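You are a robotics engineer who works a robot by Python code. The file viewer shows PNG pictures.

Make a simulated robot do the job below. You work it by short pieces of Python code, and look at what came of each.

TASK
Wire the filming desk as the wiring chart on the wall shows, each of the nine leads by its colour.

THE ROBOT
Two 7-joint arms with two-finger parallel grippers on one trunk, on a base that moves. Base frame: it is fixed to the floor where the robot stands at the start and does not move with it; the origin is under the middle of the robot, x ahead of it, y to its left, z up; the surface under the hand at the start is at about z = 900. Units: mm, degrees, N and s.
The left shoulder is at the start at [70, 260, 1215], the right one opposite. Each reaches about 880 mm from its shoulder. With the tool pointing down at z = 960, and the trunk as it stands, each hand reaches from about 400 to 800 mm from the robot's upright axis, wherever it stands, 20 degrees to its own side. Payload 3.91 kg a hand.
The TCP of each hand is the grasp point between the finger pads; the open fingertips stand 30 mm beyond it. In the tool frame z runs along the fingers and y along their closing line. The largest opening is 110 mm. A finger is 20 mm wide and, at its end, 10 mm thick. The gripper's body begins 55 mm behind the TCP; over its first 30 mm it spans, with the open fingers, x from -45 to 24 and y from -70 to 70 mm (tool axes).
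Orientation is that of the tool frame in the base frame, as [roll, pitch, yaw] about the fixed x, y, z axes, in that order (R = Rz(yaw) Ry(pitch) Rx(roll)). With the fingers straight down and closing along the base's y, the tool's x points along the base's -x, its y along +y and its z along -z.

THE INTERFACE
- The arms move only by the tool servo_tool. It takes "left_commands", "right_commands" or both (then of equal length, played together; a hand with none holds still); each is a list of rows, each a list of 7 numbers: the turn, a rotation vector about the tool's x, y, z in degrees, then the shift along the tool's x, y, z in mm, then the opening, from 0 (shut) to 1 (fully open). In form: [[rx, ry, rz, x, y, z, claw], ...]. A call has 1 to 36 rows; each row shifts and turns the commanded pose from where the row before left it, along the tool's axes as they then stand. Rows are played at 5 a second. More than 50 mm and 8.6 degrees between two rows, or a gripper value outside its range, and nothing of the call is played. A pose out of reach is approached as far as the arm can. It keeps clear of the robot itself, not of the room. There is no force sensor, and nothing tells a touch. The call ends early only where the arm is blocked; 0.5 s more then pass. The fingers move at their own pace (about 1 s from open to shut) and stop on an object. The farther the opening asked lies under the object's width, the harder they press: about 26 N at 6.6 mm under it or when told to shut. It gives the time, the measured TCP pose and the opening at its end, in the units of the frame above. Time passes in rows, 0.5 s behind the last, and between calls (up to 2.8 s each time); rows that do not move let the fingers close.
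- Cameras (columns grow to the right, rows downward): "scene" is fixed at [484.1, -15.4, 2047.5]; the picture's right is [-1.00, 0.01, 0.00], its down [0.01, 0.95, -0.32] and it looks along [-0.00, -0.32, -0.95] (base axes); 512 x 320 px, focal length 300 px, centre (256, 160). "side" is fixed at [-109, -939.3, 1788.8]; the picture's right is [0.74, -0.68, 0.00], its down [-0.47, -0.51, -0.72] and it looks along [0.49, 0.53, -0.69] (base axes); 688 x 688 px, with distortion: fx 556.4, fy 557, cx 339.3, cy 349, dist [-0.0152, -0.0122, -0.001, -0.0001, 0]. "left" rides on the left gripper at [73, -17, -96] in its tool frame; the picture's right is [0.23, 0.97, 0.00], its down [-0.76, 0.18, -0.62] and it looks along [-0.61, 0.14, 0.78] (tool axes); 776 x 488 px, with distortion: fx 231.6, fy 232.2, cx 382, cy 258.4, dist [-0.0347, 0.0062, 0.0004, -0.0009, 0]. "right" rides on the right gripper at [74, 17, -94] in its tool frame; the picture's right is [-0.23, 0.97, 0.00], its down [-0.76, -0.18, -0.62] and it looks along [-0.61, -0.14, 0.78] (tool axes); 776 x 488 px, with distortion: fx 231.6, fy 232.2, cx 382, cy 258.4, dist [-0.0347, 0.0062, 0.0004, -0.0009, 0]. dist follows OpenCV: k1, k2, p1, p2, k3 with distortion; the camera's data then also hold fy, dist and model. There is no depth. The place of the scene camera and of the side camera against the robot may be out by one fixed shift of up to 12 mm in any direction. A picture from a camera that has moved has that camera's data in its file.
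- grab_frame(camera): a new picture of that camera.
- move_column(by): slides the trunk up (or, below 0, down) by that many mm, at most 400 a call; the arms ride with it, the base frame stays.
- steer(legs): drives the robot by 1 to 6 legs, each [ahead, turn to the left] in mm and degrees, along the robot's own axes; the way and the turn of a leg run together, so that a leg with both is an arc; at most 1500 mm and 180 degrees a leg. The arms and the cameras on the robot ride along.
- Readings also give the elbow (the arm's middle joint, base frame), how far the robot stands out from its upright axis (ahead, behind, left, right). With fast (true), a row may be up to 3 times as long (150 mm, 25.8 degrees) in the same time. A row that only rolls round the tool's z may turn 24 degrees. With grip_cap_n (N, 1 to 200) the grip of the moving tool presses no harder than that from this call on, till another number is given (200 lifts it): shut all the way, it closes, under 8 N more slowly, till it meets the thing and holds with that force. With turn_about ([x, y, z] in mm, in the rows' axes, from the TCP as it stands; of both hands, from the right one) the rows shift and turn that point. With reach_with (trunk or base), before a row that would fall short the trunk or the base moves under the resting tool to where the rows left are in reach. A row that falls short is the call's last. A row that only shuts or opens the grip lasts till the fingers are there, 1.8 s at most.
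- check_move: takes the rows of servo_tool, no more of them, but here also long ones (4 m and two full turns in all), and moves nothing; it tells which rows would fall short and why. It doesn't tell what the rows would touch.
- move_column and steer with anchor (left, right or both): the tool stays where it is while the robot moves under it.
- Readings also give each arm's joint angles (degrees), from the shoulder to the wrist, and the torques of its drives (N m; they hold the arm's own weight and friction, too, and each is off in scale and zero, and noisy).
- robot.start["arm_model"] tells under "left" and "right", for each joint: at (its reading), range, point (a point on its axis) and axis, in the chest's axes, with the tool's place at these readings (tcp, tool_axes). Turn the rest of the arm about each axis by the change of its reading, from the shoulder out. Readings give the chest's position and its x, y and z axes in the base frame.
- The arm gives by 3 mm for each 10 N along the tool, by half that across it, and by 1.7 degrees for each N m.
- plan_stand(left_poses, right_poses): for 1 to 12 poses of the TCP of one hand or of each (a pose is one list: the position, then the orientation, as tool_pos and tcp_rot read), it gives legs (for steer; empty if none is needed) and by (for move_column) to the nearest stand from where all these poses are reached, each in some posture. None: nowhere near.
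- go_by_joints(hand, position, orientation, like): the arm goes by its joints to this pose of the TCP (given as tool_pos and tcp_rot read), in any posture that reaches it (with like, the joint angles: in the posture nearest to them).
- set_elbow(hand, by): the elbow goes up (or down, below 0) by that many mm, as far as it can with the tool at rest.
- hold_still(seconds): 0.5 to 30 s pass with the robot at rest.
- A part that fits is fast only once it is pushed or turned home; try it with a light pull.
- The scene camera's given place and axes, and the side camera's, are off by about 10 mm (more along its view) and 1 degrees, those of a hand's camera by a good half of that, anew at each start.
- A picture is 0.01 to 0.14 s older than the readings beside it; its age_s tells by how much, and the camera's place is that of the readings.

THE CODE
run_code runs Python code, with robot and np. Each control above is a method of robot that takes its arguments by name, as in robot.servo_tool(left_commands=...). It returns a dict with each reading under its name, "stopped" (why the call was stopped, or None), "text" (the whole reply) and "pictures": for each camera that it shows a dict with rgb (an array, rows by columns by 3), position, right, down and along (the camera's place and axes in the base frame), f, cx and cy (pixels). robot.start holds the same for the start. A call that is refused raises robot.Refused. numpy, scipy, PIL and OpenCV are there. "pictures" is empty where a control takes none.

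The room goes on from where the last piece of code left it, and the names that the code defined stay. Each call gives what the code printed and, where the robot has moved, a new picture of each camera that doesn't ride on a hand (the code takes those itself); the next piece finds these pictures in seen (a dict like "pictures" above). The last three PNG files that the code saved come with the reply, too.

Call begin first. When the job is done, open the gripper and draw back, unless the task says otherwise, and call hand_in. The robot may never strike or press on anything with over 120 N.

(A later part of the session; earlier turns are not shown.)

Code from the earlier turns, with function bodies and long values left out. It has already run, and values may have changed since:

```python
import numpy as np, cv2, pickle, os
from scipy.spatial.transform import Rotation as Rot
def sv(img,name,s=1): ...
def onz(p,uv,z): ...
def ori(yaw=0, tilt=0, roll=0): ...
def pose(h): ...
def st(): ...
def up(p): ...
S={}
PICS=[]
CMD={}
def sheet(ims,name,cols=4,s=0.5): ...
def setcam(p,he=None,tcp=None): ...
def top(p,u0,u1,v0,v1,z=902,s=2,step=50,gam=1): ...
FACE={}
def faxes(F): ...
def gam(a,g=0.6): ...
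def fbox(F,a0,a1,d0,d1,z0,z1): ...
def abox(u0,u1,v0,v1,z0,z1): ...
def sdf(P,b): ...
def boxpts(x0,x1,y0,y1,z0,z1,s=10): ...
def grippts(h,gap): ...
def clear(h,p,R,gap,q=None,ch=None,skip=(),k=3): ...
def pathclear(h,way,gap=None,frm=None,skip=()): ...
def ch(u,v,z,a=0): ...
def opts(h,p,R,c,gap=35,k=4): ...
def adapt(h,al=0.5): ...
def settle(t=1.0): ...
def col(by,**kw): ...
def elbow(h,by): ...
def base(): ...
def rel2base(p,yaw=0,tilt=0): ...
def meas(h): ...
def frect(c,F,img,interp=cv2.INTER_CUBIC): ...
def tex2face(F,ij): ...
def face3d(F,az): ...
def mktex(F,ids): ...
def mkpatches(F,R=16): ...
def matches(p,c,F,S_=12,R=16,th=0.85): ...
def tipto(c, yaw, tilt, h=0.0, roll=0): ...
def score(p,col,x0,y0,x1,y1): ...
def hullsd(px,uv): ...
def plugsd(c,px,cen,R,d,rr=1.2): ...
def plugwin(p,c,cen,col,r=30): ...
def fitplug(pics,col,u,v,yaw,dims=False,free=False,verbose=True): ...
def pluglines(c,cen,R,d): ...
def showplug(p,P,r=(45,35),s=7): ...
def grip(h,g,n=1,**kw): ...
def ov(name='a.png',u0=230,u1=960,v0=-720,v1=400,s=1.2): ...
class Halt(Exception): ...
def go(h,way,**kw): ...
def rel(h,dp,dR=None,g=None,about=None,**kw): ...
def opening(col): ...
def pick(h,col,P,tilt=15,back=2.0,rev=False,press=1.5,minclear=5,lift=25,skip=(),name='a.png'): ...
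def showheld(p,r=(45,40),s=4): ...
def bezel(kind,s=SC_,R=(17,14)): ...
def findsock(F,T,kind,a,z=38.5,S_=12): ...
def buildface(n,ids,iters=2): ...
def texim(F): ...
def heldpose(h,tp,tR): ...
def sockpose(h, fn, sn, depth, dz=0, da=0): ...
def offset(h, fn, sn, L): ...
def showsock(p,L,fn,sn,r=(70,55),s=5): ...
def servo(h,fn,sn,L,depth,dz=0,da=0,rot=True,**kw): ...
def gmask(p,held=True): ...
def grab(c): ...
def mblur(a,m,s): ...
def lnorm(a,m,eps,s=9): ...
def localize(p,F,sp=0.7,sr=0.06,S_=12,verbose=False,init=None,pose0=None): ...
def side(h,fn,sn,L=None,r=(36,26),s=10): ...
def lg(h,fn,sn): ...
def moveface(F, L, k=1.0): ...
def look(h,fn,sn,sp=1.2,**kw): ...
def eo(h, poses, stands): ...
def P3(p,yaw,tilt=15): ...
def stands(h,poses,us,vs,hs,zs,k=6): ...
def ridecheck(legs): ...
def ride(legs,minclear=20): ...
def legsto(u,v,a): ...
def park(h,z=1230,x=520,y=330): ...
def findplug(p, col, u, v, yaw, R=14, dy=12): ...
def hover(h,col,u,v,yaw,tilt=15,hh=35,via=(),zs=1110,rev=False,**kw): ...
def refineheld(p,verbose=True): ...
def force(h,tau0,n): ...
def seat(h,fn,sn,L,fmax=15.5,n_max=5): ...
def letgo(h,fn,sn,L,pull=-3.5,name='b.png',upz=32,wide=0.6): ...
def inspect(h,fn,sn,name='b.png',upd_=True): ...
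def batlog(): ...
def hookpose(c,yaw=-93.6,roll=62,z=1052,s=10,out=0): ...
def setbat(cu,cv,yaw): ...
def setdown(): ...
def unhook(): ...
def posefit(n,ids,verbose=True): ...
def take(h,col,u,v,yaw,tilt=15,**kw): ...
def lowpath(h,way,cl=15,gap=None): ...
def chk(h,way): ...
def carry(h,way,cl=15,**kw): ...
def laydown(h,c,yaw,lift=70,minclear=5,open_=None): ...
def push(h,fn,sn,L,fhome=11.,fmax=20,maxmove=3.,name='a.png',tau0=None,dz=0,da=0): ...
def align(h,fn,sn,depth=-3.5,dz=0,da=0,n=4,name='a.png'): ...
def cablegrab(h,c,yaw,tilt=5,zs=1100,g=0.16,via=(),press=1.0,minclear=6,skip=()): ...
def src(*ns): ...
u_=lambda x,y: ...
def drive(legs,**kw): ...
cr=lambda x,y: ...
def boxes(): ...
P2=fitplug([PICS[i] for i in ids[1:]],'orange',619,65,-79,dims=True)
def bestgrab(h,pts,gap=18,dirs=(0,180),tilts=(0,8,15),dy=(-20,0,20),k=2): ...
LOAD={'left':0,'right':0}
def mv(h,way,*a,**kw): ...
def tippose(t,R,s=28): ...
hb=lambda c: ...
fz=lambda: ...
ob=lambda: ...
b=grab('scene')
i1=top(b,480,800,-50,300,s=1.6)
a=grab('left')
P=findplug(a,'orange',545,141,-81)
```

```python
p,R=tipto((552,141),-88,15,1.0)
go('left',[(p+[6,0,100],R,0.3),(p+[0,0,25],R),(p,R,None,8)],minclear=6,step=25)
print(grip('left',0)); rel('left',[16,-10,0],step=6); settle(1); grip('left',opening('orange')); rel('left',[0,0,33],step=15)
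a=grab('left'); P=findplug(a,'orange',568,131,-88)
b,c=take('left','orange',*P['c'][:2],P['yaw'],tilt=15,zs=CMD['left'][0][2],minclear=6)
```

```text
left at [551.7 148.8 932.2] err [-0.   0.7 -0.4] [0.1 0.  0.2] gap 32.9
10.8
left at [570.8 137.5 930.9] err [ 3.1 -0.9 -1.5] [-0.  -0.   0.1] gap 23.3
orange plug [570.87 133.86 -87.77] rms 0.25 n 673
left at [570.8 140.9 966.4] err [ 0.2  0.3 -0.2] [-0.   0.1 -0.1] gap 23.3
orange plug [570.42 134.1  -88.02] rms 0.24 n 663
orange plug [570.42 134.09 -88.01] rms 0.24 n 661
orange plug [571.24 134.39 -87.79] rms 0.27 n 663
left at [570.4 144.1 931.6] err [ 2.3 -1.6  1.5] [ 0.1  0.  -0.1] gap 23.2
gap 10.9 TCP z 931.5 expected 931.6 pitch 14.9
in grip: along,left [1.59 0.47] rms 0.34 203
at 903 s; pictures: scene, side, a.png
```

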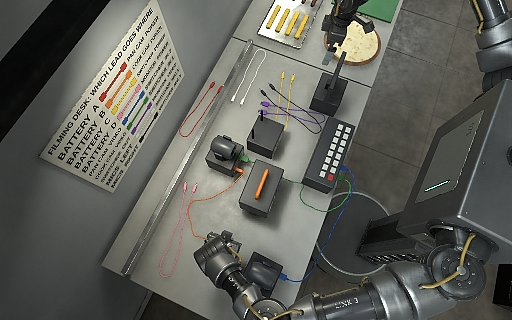

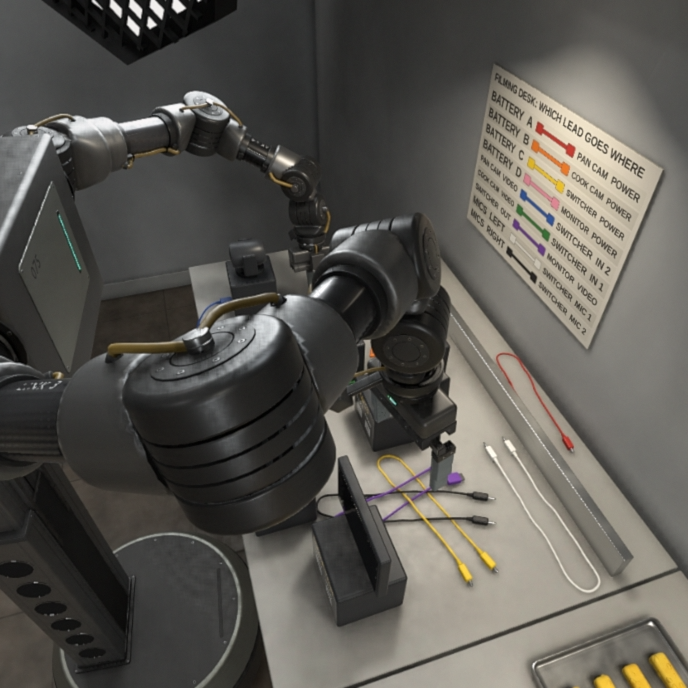

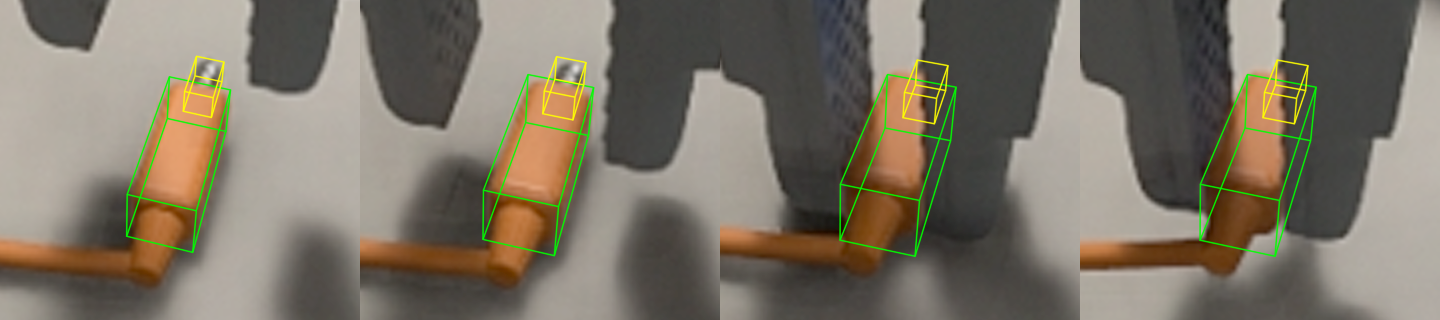

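```python
carry('left',[([555,70,960],ori(-90,15)),([520,55,1000],ori(-80,15))],cl=14)
print(ridecheck([[0,7],[-110,0]]))
drive([[0,7],[-110,0]],anchor='left'); st()
p,R=sockpose('left','bat','B',-12)
carry('left',[([440,35,985],ori(-70,15)),([415,0,975],ori(-35,15)),(p+[-12,0,5],R)],cl=14)
go('left',(p,R),step=10,minclear=8)
L=align('left','bat','B'); sv(up(L['pic']),'b.png',1.2)
```

```text
path z [ 958  959  979 1001 1023 1045 1045]
left at [ 520.8   54.8 1044.2] err [ 0.8 -0.2 -0.8] [-0.1 -0.2 -0. ] gap 10.9
((-2, 'panhead', 'body', 'left'), array([-126., -215.,    0.]))
base [-127. -215.] 0.3 None
left [ 523.6   54.1 1044. ] ytr [-79.7  15.    0.4] gap 10.9 q [87.1, 27.8, -105.4, 61.0, -63.0, 16.1, 46.2] elb [ 290.  200. 1365.]
right [ 425.  -477.9 1242.2] ytr [20.1  4.7  0. ] gap 110.0 q [118.7, 34.1, -114.6, 101.2, -74.4, 18.1, 135.7] elb [ 245. -664. 1536.]
base [-127. -215.] 0.3 chest z 1391.6 t 910.7 None
path z [1052 1052 1050 1049 1047 1040 1018  996  979  977  975  974  972  971  970]
left at [415.5 -56.6 970.8] err [-2.1  0.1  1. ] [-0.   0.1 -0.2] gap 10.9
left at [429.4 -55.8 962.5] err [-0.2  0.9 -1. ] [-0.2  0.1 -0.3] gap 10.9
depth,right,up [-13.38   0.15  -0.83] ypr [-0.3  0.1 -0.1] n 133 med 0.71 d [-0.7 -0.9 -0.4  0. ] sd [0.15 0.07 0.1  0.11]
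face [476.2 -76.6 900. ] 1.79
depth,right,up [-3.67 -0.13  0.98] ypr [ 0.1  0.1 -0.1] n 137 med 0.65 d [-0.3 -0.5  0.   0.1] sd [0.1  0.06 0.08 0.09]
depth,right,up [-3.11 -0.13  0.45] ypr [0.2 0.1 0. ] n 139 med 0.67 d [ 0.1 -0.7  0.  -0.1] sd [0.1  0.06 0.08 0.09]
at 916 s; pictures: scene, side, a.png, b.png
```

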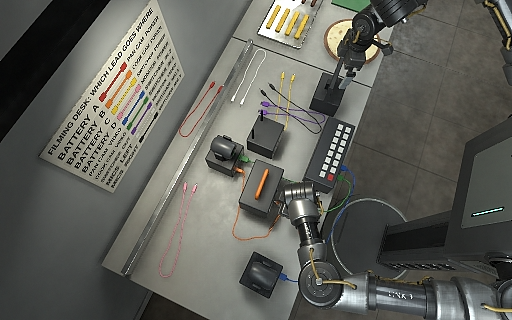

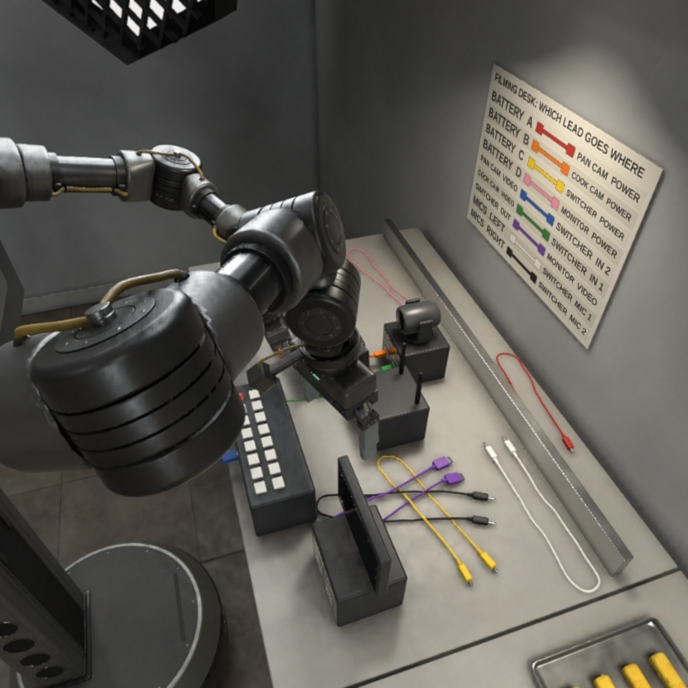

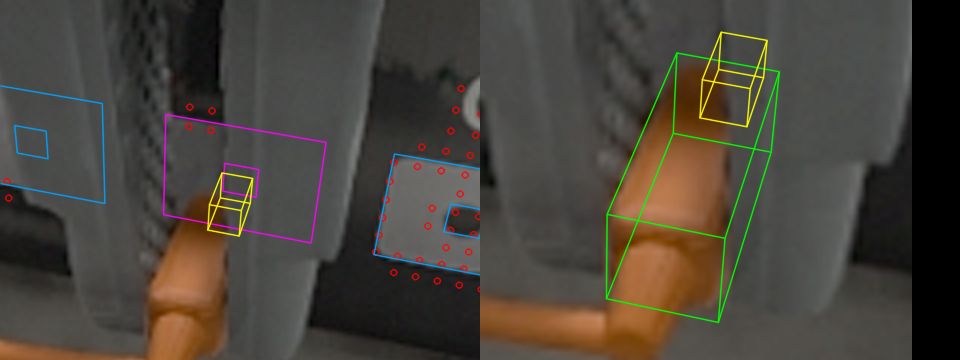

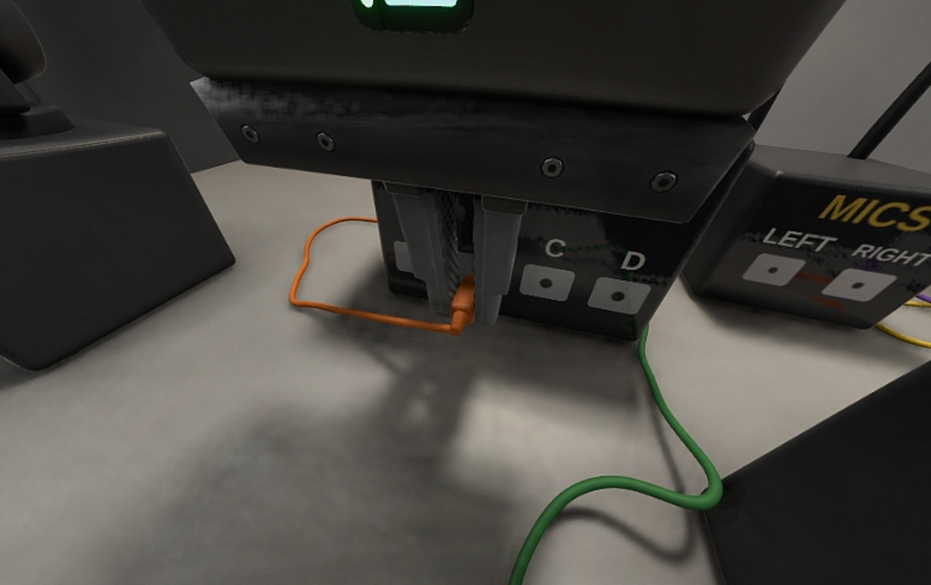

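```python
L=push('left','bat','B',L)
if L['why']=='home':
    letgo('left','bat','B',L,wide=0.4)
    go('left',[([425,-50,1040],ori(-5,15),1.0)],step=25,minclear=6); a=grab('left'); sv(up(a),'c.png',1.2)
```

```text
left at [451.8 -55.2 963.7] err [-8.1 -0.8  0.1] [-0.1  1.1  0. ] gap 10.9
FELL SHORT 8.2 1.1 [72.3, 20.1, -93.9, 81.0, -69.8, -26.7, 148.5]

Traceback (most recent call last):
  File "code185", line 1, in <module>
    L=push('left','bat','B',L)
  File "code91", line 9, in push
    rel(h,n*stp+cor); f=force(h,tau0,n); a=grab(h); L=localize(a,F,2.5,sy=1.5); L['o'],an=offset(h,fn,sn,L); L['pic']=a; slid=-(L['x'][:3]-x0)@n
    ~~~^^^^^^^^^^^^^
  File "code50", line 9, in rel
    if not ok: print(f.getvalue()); raise Halt('blocked')
                                    ^^^^^^^^^^^^^^^^^^^^^
Halt: blocked
at 923 s; pictures: scene, side
```

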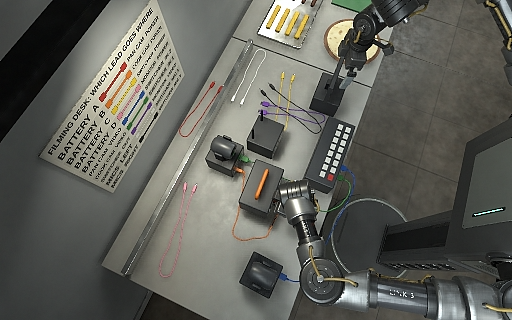

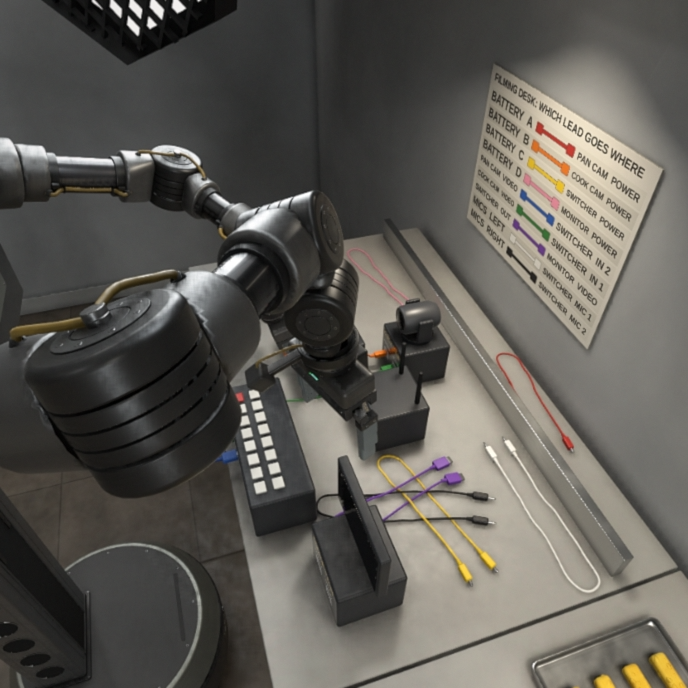

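```python
p,R=pose('left'); CMD['left']=(p-np.array([-8.1,-0.8,0.1]),Rot.from_rotvec(np.radians([0.1,-1.1,0])).as_matrix()@R)
_push0=push
def push(h,*a,**k):
    LOAD[h]=1; global TAU0
    TAU0=np.array(S[h+'_joint torques']) if k.get('tau0') is None else k['tau0']
    return _push0(h,*a,**k)
_letgo0=letgo
def letgo(h,*a,**k):
    LOAD[h]=1; r=_letgo0(h,*a,**k); LOAD[h]=0; return r
LOAD['left']=1
L=look('left','bat','B',2.5,sy=1.5); print(S['left_joint torques'])
sheet([showsock(L['pic'],L,'bat','B',(60,45),4),showheld(L['pic'],(36,30),6)],'a.png',2,1)
t1=np.array(S['left_joint torques'])
```

```text
depth,right,up [ 9.58 -0.23 -0.56] ypr [ 0.   1.  -0.1] n 161 med 0.66 d [-0.3 -0.2 -0.2  0.1] sd [0.09 0.05 0.07 0.09]
[31.95, 1.96, 9.95, -1.15, 1.91, -2.78, 0.14]
at 923 s; pictures: a.png
```

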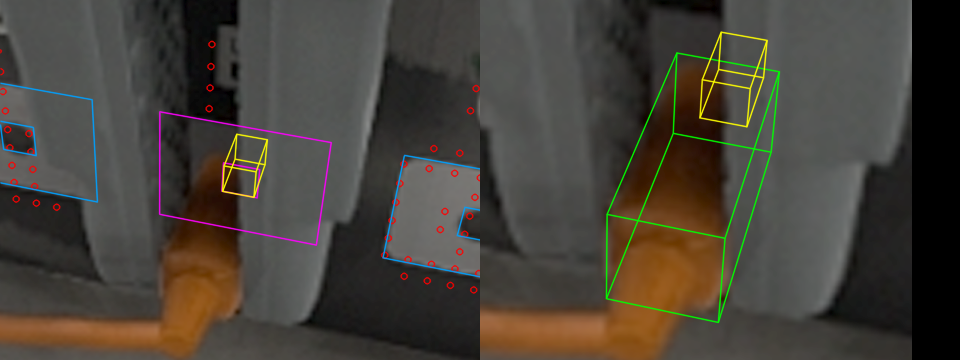

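```python
n,r=faxes(FACE['bat']); rel('left',-n*7.5,step=3); tau=np.array(S['left_joint torques']); print(tau,force('left',t1,n),pose('left')[0]-CMD['left'][0])
L=look('left','bat','B',2.5,sy=1.5); L['tau0']=tau
letgo('left','bat','B',L,wide=0.4)
go('left',[([425,-50,1040],ori(-5,15),1.0)],step=25,minclear=6); a=grab('left'); sv(up(a),'c.png',1.2)
```

```text
[25.87  0.74  8.11  2.25  0.58 -0.79  0.12] -10.918075956418193 [-0.78595497 -0.64756651 -0.2       ]
depth,right,up [ 9.6  -0.25 -0.5 ] ypr [ 0.1  0.4 -0.1] n 158 med 0.69 d [ 1.4 -0.4 -0.3  0.1] sd [0.08 0.05 0.07 0.09]
pull F -4.8 depth,right,up [ 9.63 -0.23 -0.46] ypr [ 0.2 -0.2  0.1] n 157 med 0.73 d [ 0.2 -1.2  0.2  0. ] sd [0.09 0.05 0.07 0.09]
loc n 205 med 0.61 d [-0.15 -1.17  0.36] [-0.04  0.04 -0.    0.05] sd [0.09 0.05 0.06 0.08]
face [476.4 -75.4 900. ] 1.84
left at [ 423.9  -48.5 1040.2] err [-1.1  1.5  0.2] [ 0.2 -0.3  0.3] gap 109.5
at 930 s; pictures: scene, side, b.png, c.png
```

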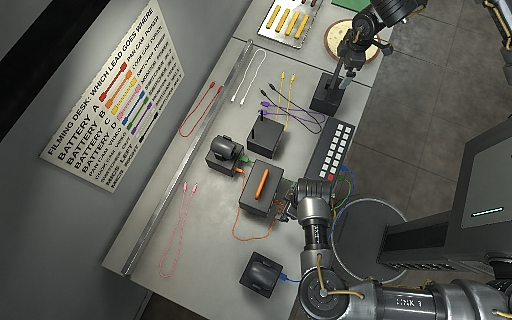

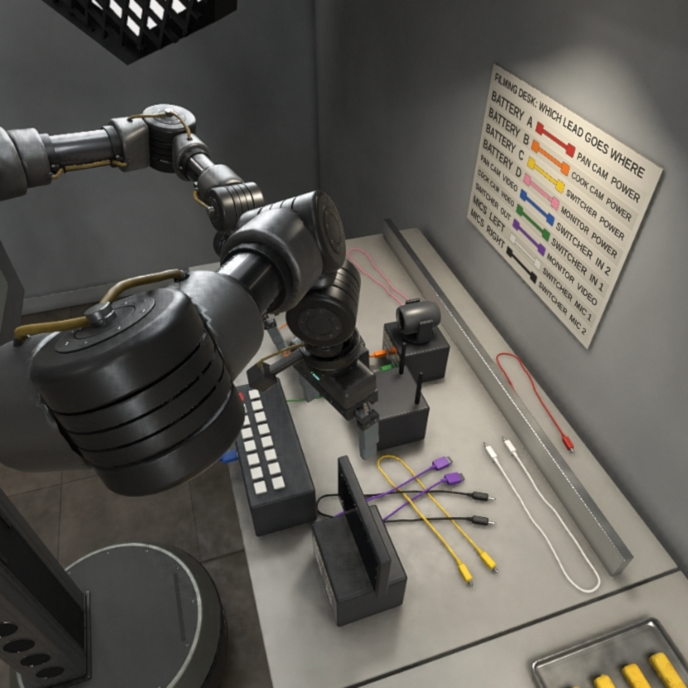

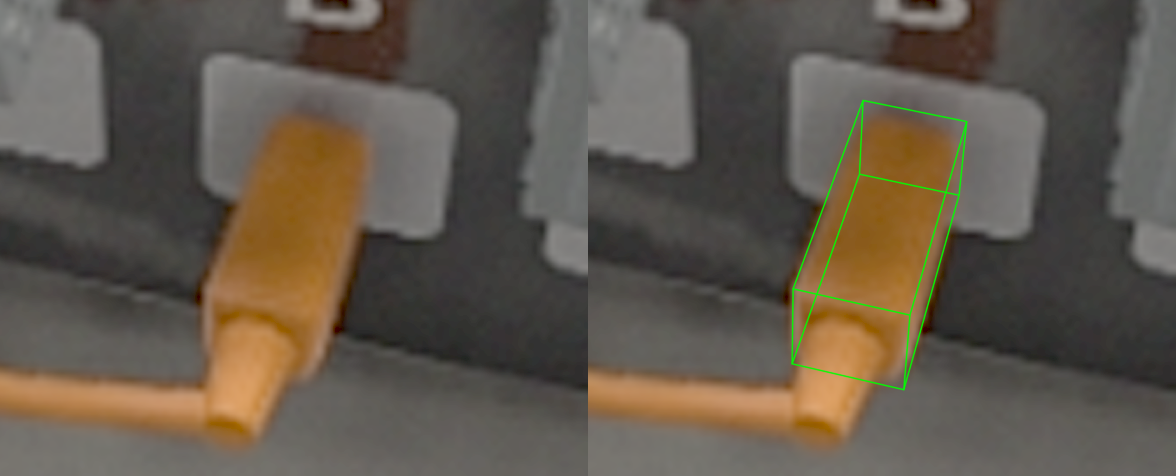

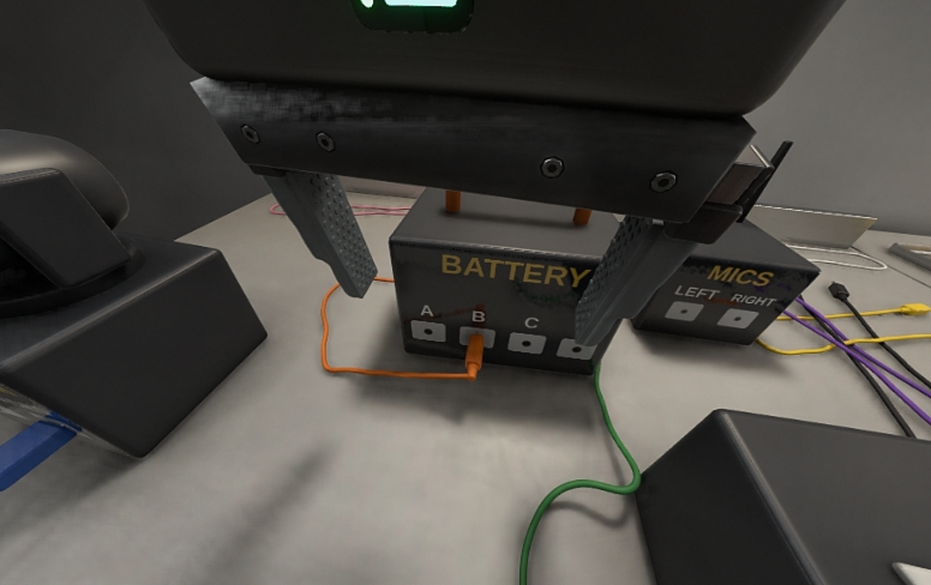

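```python
go('left',[([430,20,1160],ori(-30,5),0.3)],step=35)
MID=[]
go('right',[([330,-520,1200],ori(15,8),1.0),([330,-555,1090],ori(10,12))],step=35)
for p,yw,tl in [((338,-548,1000),6,15),((345,-562,1008),5,10),((330,-556,995),5,22),((340,-540,990),8,14),((340,-570,992),8,16)]:
    try:
        go('right',[(p,ori(yw,tl))],step=20,minclear=7); MID.append(grab('right')['id'])
    except Halt: pass
sheet([up(PICS[i]) for i in MID[:4]],'a.png',2,0.8)
ii=posefit('mon',MID); buildface('mon',ii); sv(texim(FACE['mon']),'b.png',2)
```

```text
left at [ 426.1   19.7 1162.2] err [-3.9 -0.3  2.2] [ 0.2  0.3 -0.3] gap 33.4
right at [ 328.9 -554.8 1090.7] err [-1.1  0.2  0.7] [ 0.  -0.1  0.1] gap 110.0
right at [ 337.2 -550.8  997.3] err [-0.8 -2.8 -2.7] [ 0.2  0.  -0. ] gap 110.0
right at [ 344.8 -562.2 1006.3] err [-0.2 -0.2 -1.7] [-0.1  0.2 -0.1] gap 110.0
right at [ 330.7 -556.4  996.6] err [ 0.7 -0.4  1.6] [-0.2  0.1 -0.2] gap 110.0
right at [ 341.5 -538.8  990.1] err [1.5 1.2 0.1] [-0.1 -0.1  0.3] gap 110.0
right at [ 339.6 -569.8  992.8] err [-0.4  0.2  0.8] [-0.3 -0.1  0.1] gap 110.0
mon [ 378.39 -569.48    0.76] sd [0.39 0.4  0.09] 10 obs [422, 423, 424, 425, 426] rms px 0.01
mon POWER [-41.01  38.5 ] 0.98 [ 377.8 -528.5  938.5]
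mon VIDEO [ 9.01 38.5 ] 0.98 [ 378.5 -578.5  938.5]
74 patches
at 938 s; pictures: scene, side, a.png, b.png
```

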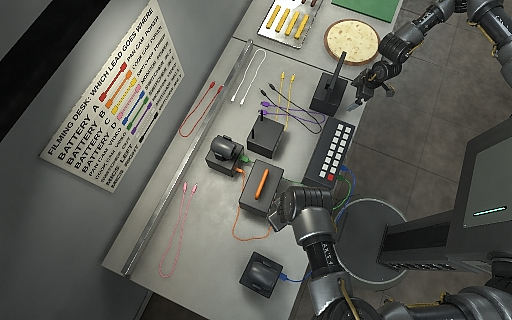

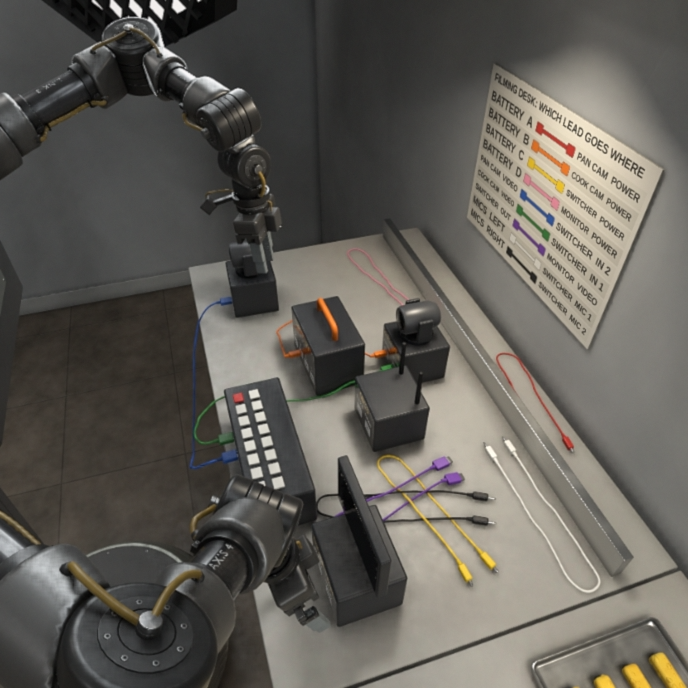

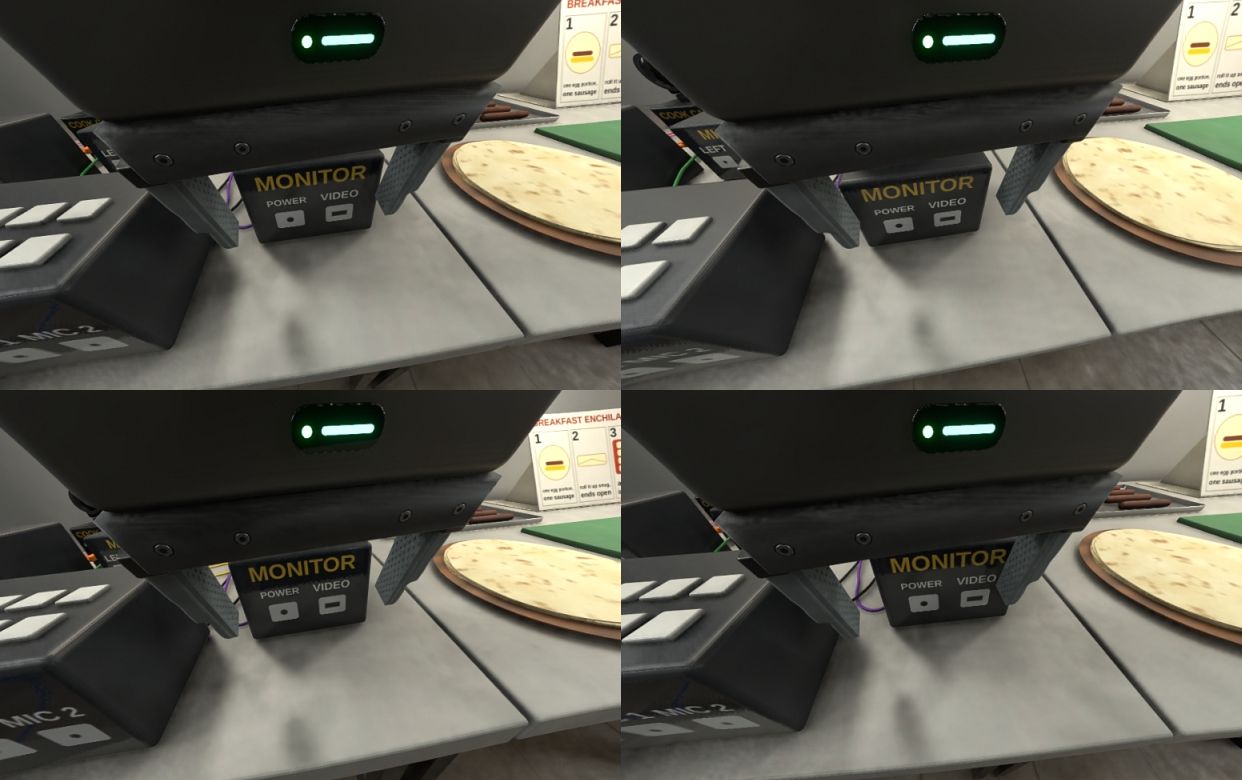

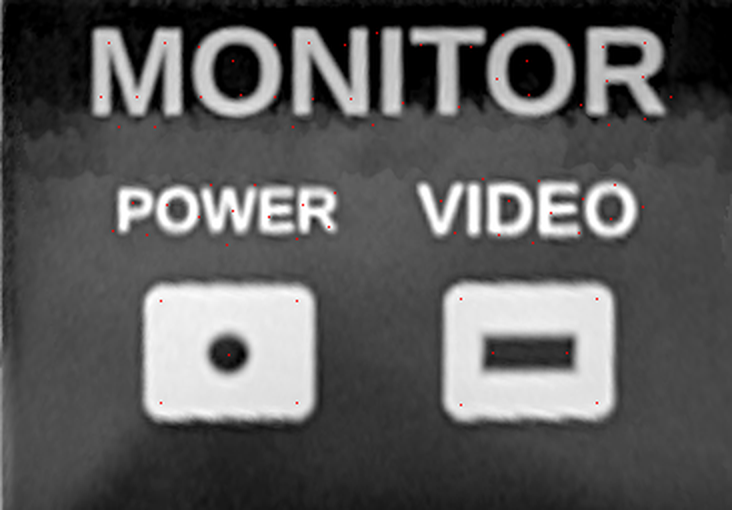

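```python
go('right',[([330,-550,1100],ori(10,12)),([340,-450,1200],ori(20,8)),([480,-400,1180],ori(40,5))],step=35)
ride([[90,0]])
go('right',[([575,-415,1085],ori(10,0))],step=30); a=grab('right')
go('right',[([600,-470,1130],ori(60,0)),([640,-500,1110],ori(90,-5))],step=30); b=grab('right')
sv(top(a,380,760,-640,-280,s=2.6),'a.png'); sv(top(b,480,940,-720,-300,s=2.2),'b.png'); st()
```

```text
right at [ 480.7 -399.3 1177.3] err [ 0.7  0.7 -2.7] [ 0.1 -0.  -0.2] gap 110.0
base [ -37. -215.] 0.6 None
right at [ 574.6 -414.3 1084.6] err [-0.4  0.7 -0.4] [-0.   0.2  0.3] gap 110.0
right at [ 638.5 -499.7 1110.1] err [-1.5  0.3  0.1] [ 0.2  0.2 -0. ] gap 110.0
left [ 516.2   19.  1160.6] ytr [-29.9   4.9  -0.2] gap 33.4 q [106.5, 30.5, -112.8, 99.6, -69.6, 8.6, 128.4] elb [ 359.  215. 1483.]
right [ 638.5 -499.7 1110.1] ytr [90.  -4.8  0.2] gap 110.0 q [99.1, 12.1, -131.8, 49.6, -67.2, 28.3, 40.3] elb [ 410. -532. 1438.]
base [ -37. -215.] 0.6 chest z 1399.2 t 950.7 None
at 951 s; pictures: scene, side, a.png, b.png
```

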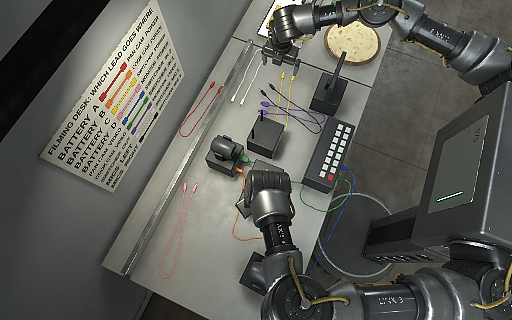

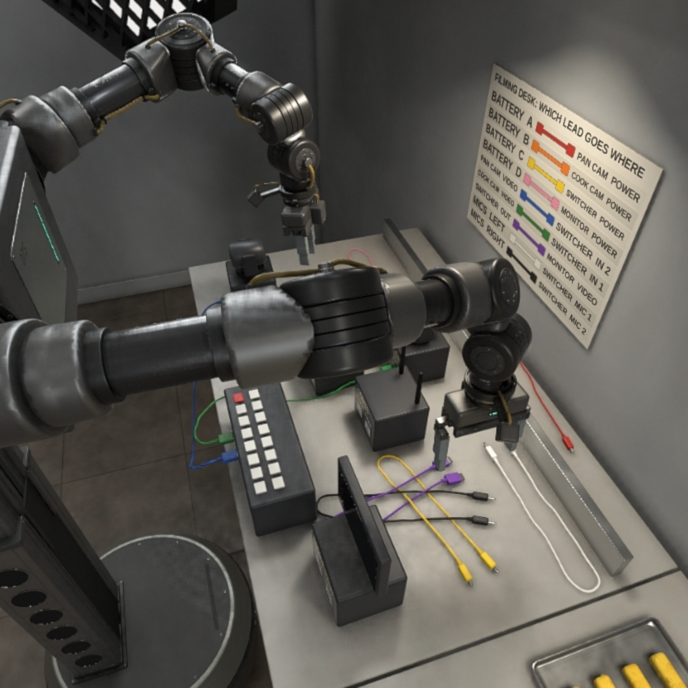

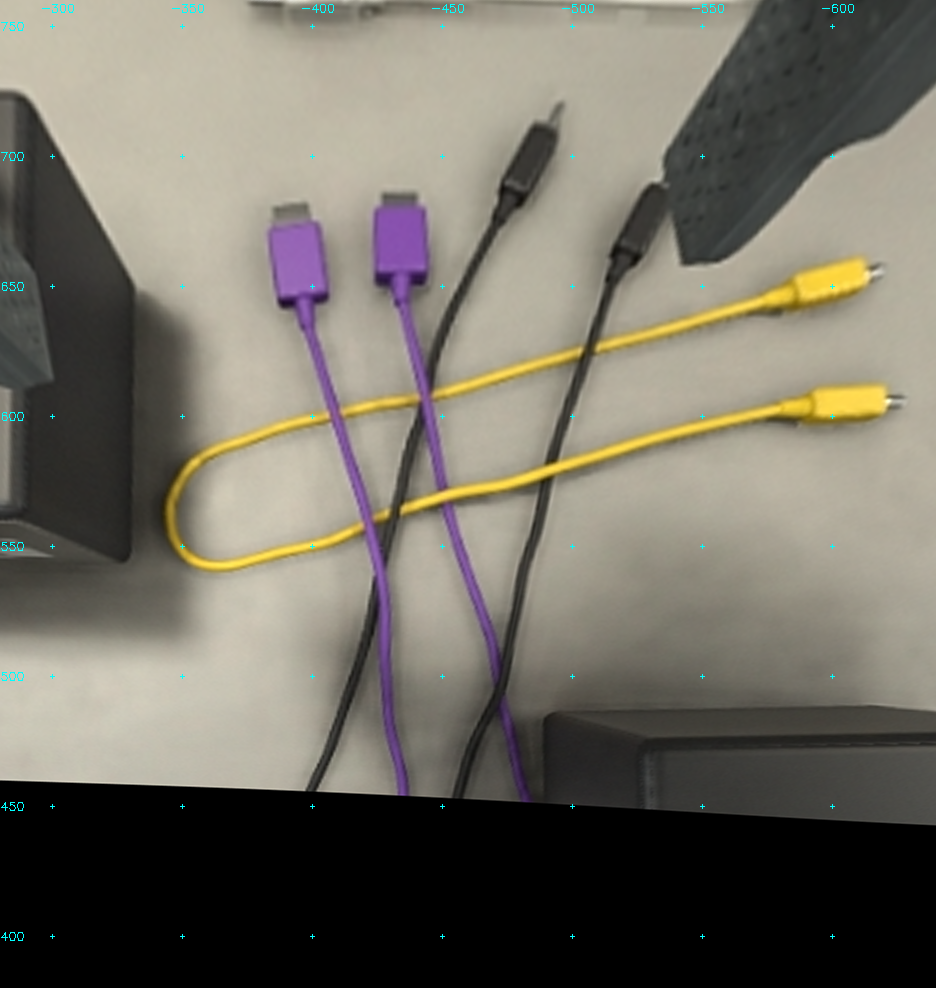

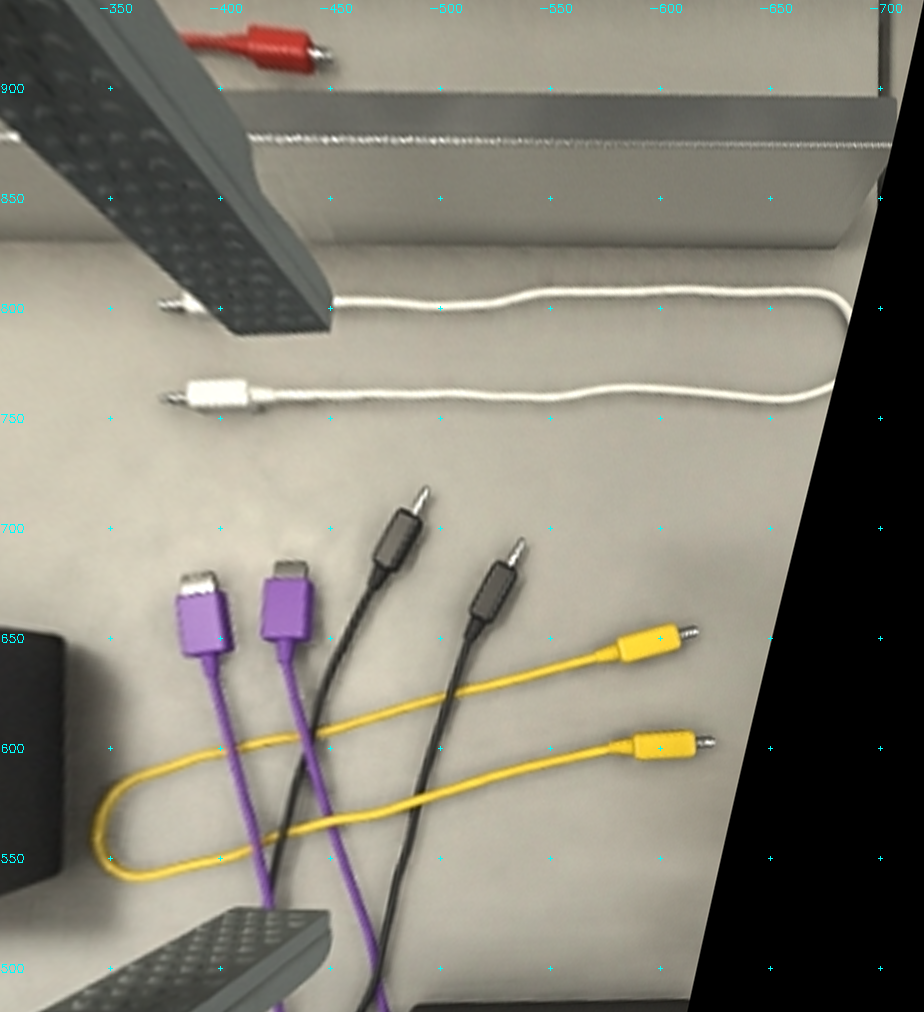

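```python
ids=[a['id'],b['id']]
stands('right',[P3(tipto((695,-481),-27,15,0)[0],-27,15),P3(tipto((695,-481),-27,15,120)[0],-27,15),P3((700,-370,1020),-10,15),P3((600,-370,1100),0,15)],[0,40,80],[-250,-200,-150,-100],[-30,-20,-10],[1300,1350,1400],k=4)
for p,yw,tl in [((690,-455,1010),63,0),((680,-490,975),63,15),((760,-415,985),90,5)]:
    go('right',[(p,ori(yw,tl),0.6)],step=25,minclear=8); ids.append(grab('right')['id'])
P=fitplug([PICS[i] for i in ids[:4]],'black',695,-481,-27,dims=True)
P2=fitplug([PICS[i] for i in ids[1:]],'white',761,-398,90,dims=True)
sheet([showplug(PICS[i],P,(48,30),8) for i in ids[1:4]]+[showplug(PICS[i],P2,(48,30),8) for i in (ids[1],ids[2],ids[4])],'a.png',2,0.8)
```

```text
(40, -100, -10, 1400) [27. 19. 22. 21.] [  87   17 -106   52  -65   -4  144]
(80, -100, -20, 1400) [19. 19. 19. 21.] [  86    6 -106   48  -65   -4  142]
(80, -100, -20, 1350) [24. 17. 20. 20.] [  93    7 -109   54  -67    1  146]
(40, -100, -10, 1350) [24. 16. 20. 19.] [  93   18 -110   57  -68    0  148]
NOT MOVED right hand would fall short: row 1 (row 1: joint 3 at its end (1 is at the shoulder); short by 51.0 mm and 12.0 degrees; another posture of the arm reaches the last pose; with reach_with the robot looks for a place from which the rows are in reach)
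Traceback (most recent call last):
  File "code190", line 4, in <module>
    go('right',[(p,ori(yw,tl),0.6)],step=25,minclear=8); ids.append(grab('right')['id'])
    ~~^^^^^^^^^^^^^^^^^^^^^^^^^^^^^^^^^^^^^^^^^^^^^^^^^
  File "code49", line 5, in go
    if not _go(h,way,**kw): raise Halt('move not made or stopped')
                            ^^^^^^^^^^^^^^^^^^^^^^^^^^^^^^^^^^^^^^
Halt: move not made or stopped
at 951 s; pictures: scene, side
```

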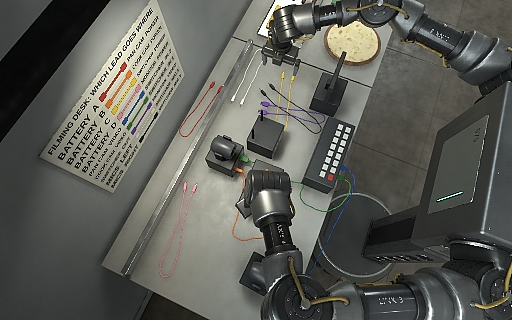

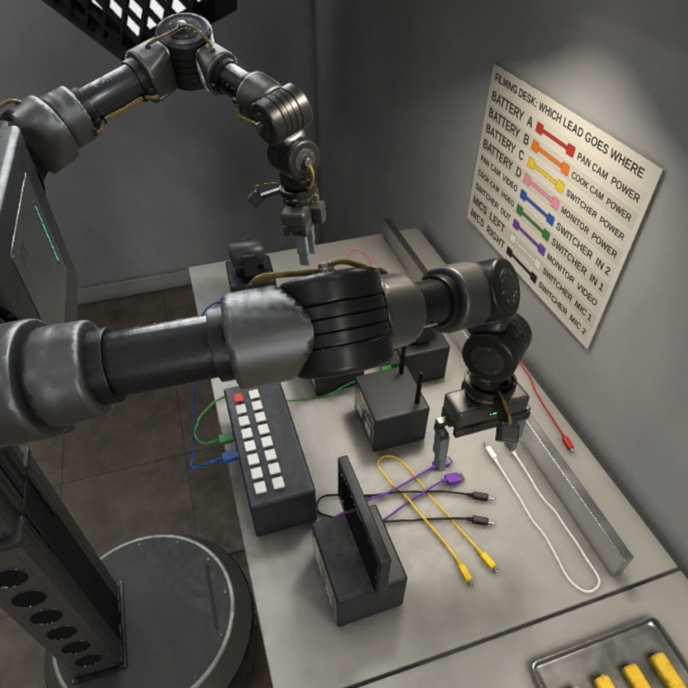

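```python
def wrap(a): return (a+180)%360-180
def goto(u,v,a,minclear=35,do=True):
    b=base(); C=[legsto(u,v,a)]
    for back in (80,160,260,360):
        for dirn in (a,0):
            m=np.array([u,v])-back*np.array([np.cos(np.radians(dirn)),np.sin(np.radians(dirn))]); d=m-b[:2]; L=np.linalg.norm(d); t=np.degrees(np.arctan2(d[1],d[0]))
            if abs(t)>90: t-=180*np.sign(t); L=-L
            C.append([[0,t-b[2]],[L,0],[0,dirn-t],[back,0],[0,a-dirn]])
        m=b[:2]-back*np.array([np.cos(np.radians(b[2])),np.sin(np.radians(b[2]))]); d=np.array([u,v])-m; t=np.degrees(np.arctan2(d[1],d[0]))
        if abs(t)<90: C.append([[-back,0],[0,t-b[2]],[np.linalg.norm(d),0],[0,a-t]])
    R_=[]
    for l in C:
        l=[x for x in l if abs(x[0])>3 or abs(x[1])>0.7]
        if not l: return
        k,_=ridecheck(l); R_.append((min(k[0],70)-0.12*sum(abs(x[1]) for x in l)-0.02*sum(abs(x[0]) for x in l),k,l))
    R_.sort(key=lambda x:-x[0]); _,k,l=R_[0]; print(k,np.round(l).tolist())
    if do:
        if k[0]<minclear: raise Halt('no clear route')
        drive(l)
def parkboth(hs=('left','right'),z=1230):
    for h in hs:
        s=1 if h=='left' else -1; p,R=rel2base((510,s*270,z),-s*25,5); p0,R0=CMD[h]
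        if np.linalg.norm(p-p0)>25: go(h,[([p0[0],p0[1],max(p0[2],1120)],R0),(p,R)] if p0[2]<1100 else [(p,R)],step=40,quiet=True,minclear=6)
go('right',[([600,-490,1200],ori(60,0))],step=40); parkboth()
goto(70,-100,-15); st()
```

```text
right at [ 600.5 -490.6 1200.7] err [ 0.5 -0.6  0.7] [-0.3  0.1  0.1] gap 110.0
left at [ 472.6   59.2 1229.8] err [ 2.9 -0.9 -0.2] [0.2 0.2 0.2] gap 33.4
(-46, 'lamp3', 'elbow', 'left') [[0.0, -52.0], [-232.0, 0.0], [0.0, 37.0], [260.0, 0.0]]
Traceback (most recent call last):
  File "code191", line 25, in <module>
    goto(70,-100,-15); st()
    ~~~~^^^^^^^^^^^^^
  File "code191", line 18, in goto
    if k[0]<minclear: raise Halt('no clear route')
                      ^^^^^^^^^^^^^^^^^^^^^^^^^^^^
Halt: no clear route
at 956 s; pictures: scene, side
```

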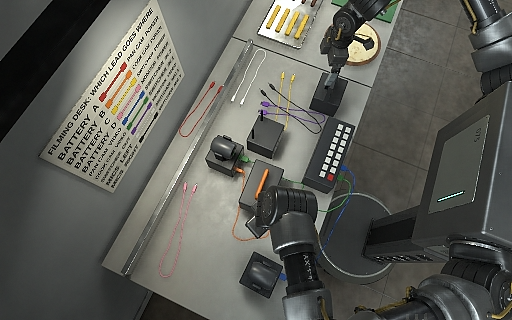

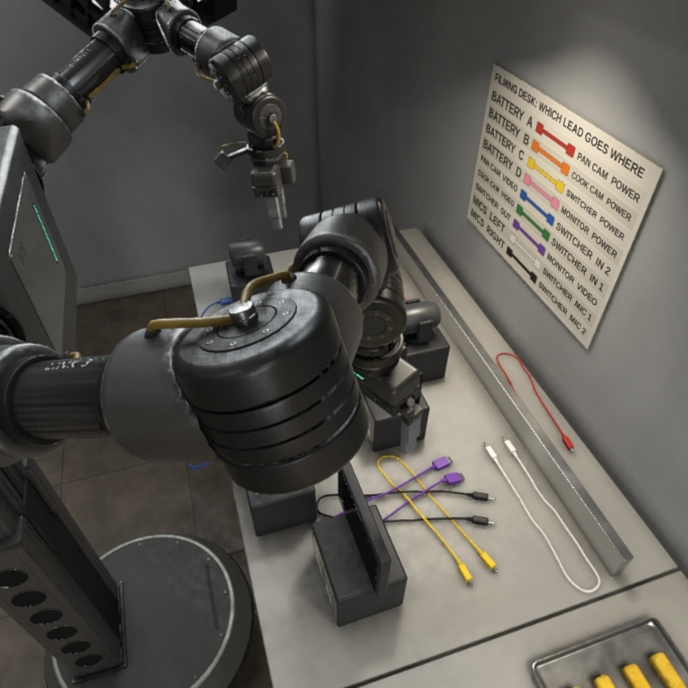

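```python
stands('left',[P3(tipto((695,-481),-27,15,0)[0],-27,15),P3(tipto((695,-481),-27,15,120)[0],-27,15),P3((700,-370,1020),-10,15),P3((600,-370,1100),-10,15),P3((510,-297,964),0,15)],[-40,0,40,80],[-680,-620,-560,-500],[-10,0,10],[1350,1400],k=5)
```

```text
(80, -680, 10, 1400) [32. 27. 27. 23. 29.] [  98   32 -113  103  -61   -9  140]
(40, -680, 10, 1400) [23. 27. 28. 24. 29.] [  73    0 -108   37  -51    3   94]
(0, -680, 0, 1400) [34. 27. 28. 23. 31.] [  98   40 -113   94  -61   -6  133]
(40, -680, 10, 1350) [27. 25. 25. 23. 26.] [ 104   28 -114   95  -61    0  137]
(80, -620, 10, 1400) [25. 25. 26. 22. 25.] [  98   24 -113  103  -62  -10  148]
at 956 s; pictures: none, as the robot has not moved
```

```python
goto(-130,-670,0); st()
go('left',[([330,-440,1180],ori(-30,10))],step=40)
go('right',[([330,-880,1150],ori(25,10)),([200,-880,1000],ori(30,35))],step=40,minclear=10); a=grab('right'); sv(gam(up(a),.55),'a.png',1.4)
```

```text
(58, 'lamp3', 'elbow', 'left') [[0.0, 69.0], [-486.0, 0.0], [0.0, -69.0], [80.0, 0.0]]
base [-137. -653.] -0.8 None
left [ 374.3 -391.3 1229.1] ytr [-25.5   4.8  -0.1] gap 33.4 q [118.7, 38.0, -115.5, 111.7, -71.7, 14.7, 137.1] elb [ 221. -189. 1538.]
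right [ 371.8 -929.9 1227.7] ytr [24.7  4.9  0.1] gap 110.0 q [117.6, 38.0, -113.8, 111.2, -72.9, 14.3, 136.6] elb [  214. -1129.  1536.]
base [-137. -653.] -0.8 chest z 1398.9 t 967.5 None
left at [ 331.4 -440.4 1179.8] err [ 1.4 -0.4 -0.2] [-0.1  0.2  0.1] gap 33.4
right at [ 199.  -879.4 1001.5] err [-1.   0.6  1.5] [-0.1  0.  -0.4] gap 110.0
at 971 s; pictures: scene, side, a.png
```

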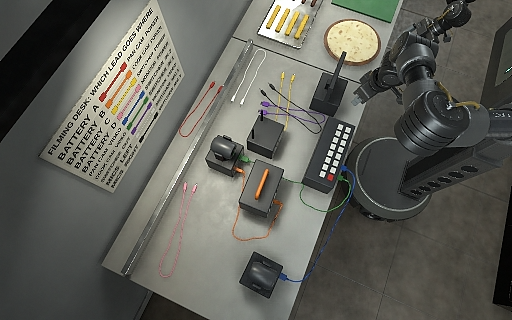

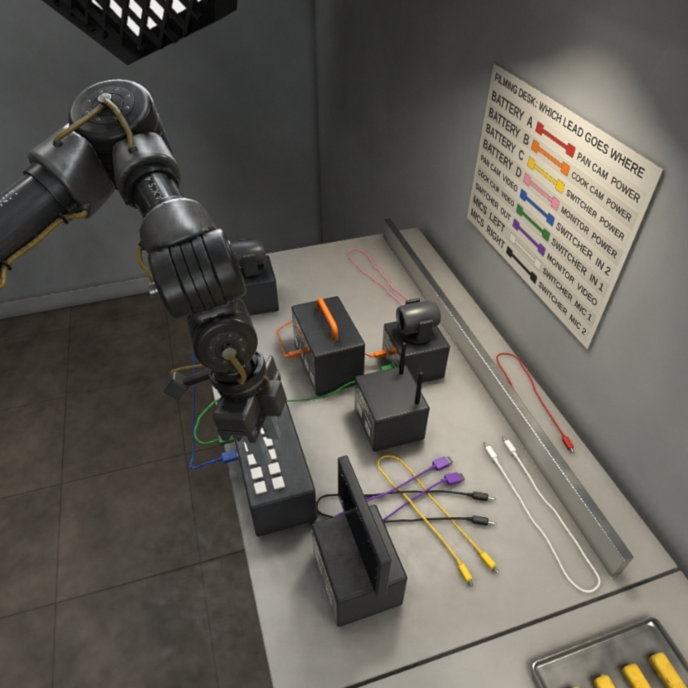

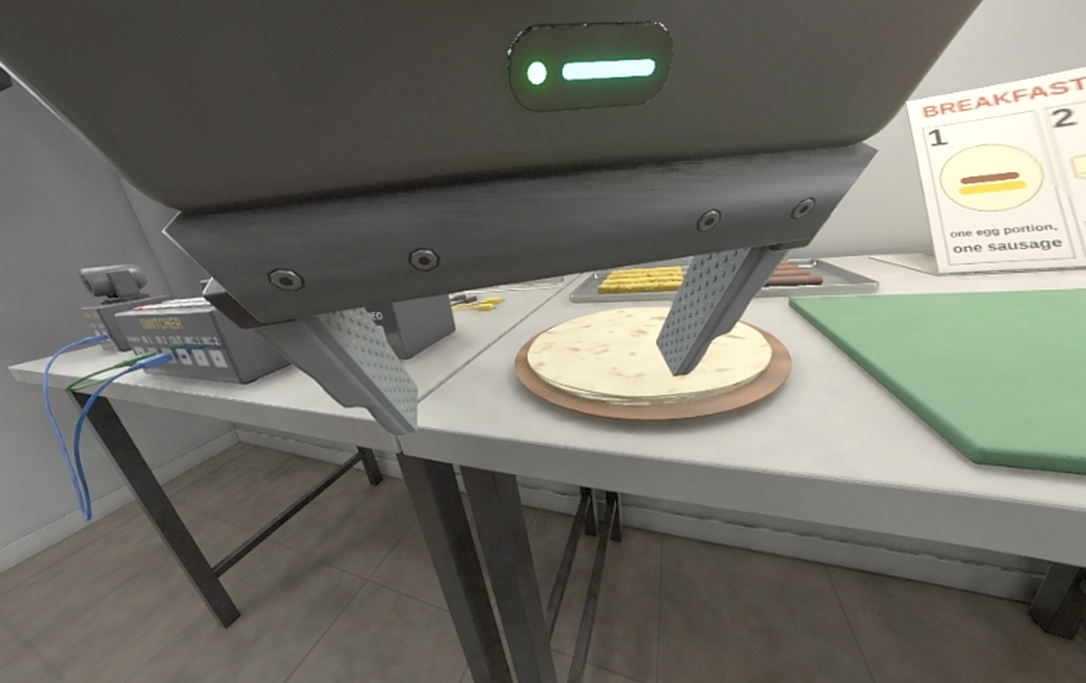

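```python
c=setcam(a); print(onz(c,u_(228,628),0),onz(c,u_(375,484),0),onz(c,u_(590,535),0),onz(c,u_(615,540),0))
_rc0=ridecheck
def ridecheck(legs):
    k,bb=_rc0(legs); b=base()
    for d,an in legs:
        n=int(max(1,abs(d)/20))
        for i in range(n):
            b=b+np.array([d/n*np.cos(np.radians(b[2]+an/n/2)),d/n*np.sin(np.radians(b[2]+an/n/2)),an/n])
            for lg_ in (abox(310,360,-770,-630,-10,10),abox(310,360,320,380,-10,10)):
                e=sdf(np.array([b[0],b[1],0.]),lg_)-284+15
                if e<k[0]: k=(round(float(e)),'leg','base','')
    return k,bb
go('right',[([260,-900,1130],ori(25,15)),rel2base((510,-270,1230),25,5)],step=40)
ride([[125,2]]); st()
```

```text
[322.8364946  339.63740273   0.        ] [905.55115402 350.94975008   0.        ] [ 892.91360509 -660.63636499    0.        ] [ 893.79993088 -746.72353923    0.        ]
NOT MOVED right hand would fall short: row 1 (row 1: joint 3, 4 at its end (1 is at the shoulder); short by 85.0 mm and 12.0 degrees; another posture of the arm reaches the last pose; with reach_with the robot looks for a place from which the rows are in reach)
Traceback (most recent call last):
  File "code194", line 13, in <module>
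    go('right',[([260,-900,1130],ori(25,15)),rel2base((510,-270,1230),25,5)],step=40)
    ~~^^^^^^^^^^^^^^^^^^^^^^^^^^^^^^^^^^^^^^^^^^^^^^^^^^^^^^^^^^^^^^^^^^^^^^^^^^^^^^^
  File "code49", line 5, in go
    if not _go(h,way,**kw): raise Halt('move not made or stopped')
                            ^^^^^^^^^^^^^^^^^^^^^^^^^^^^^^^^^^^^^^
Halt: move not made or stopped
at 971 s; pictures: scene, side
```

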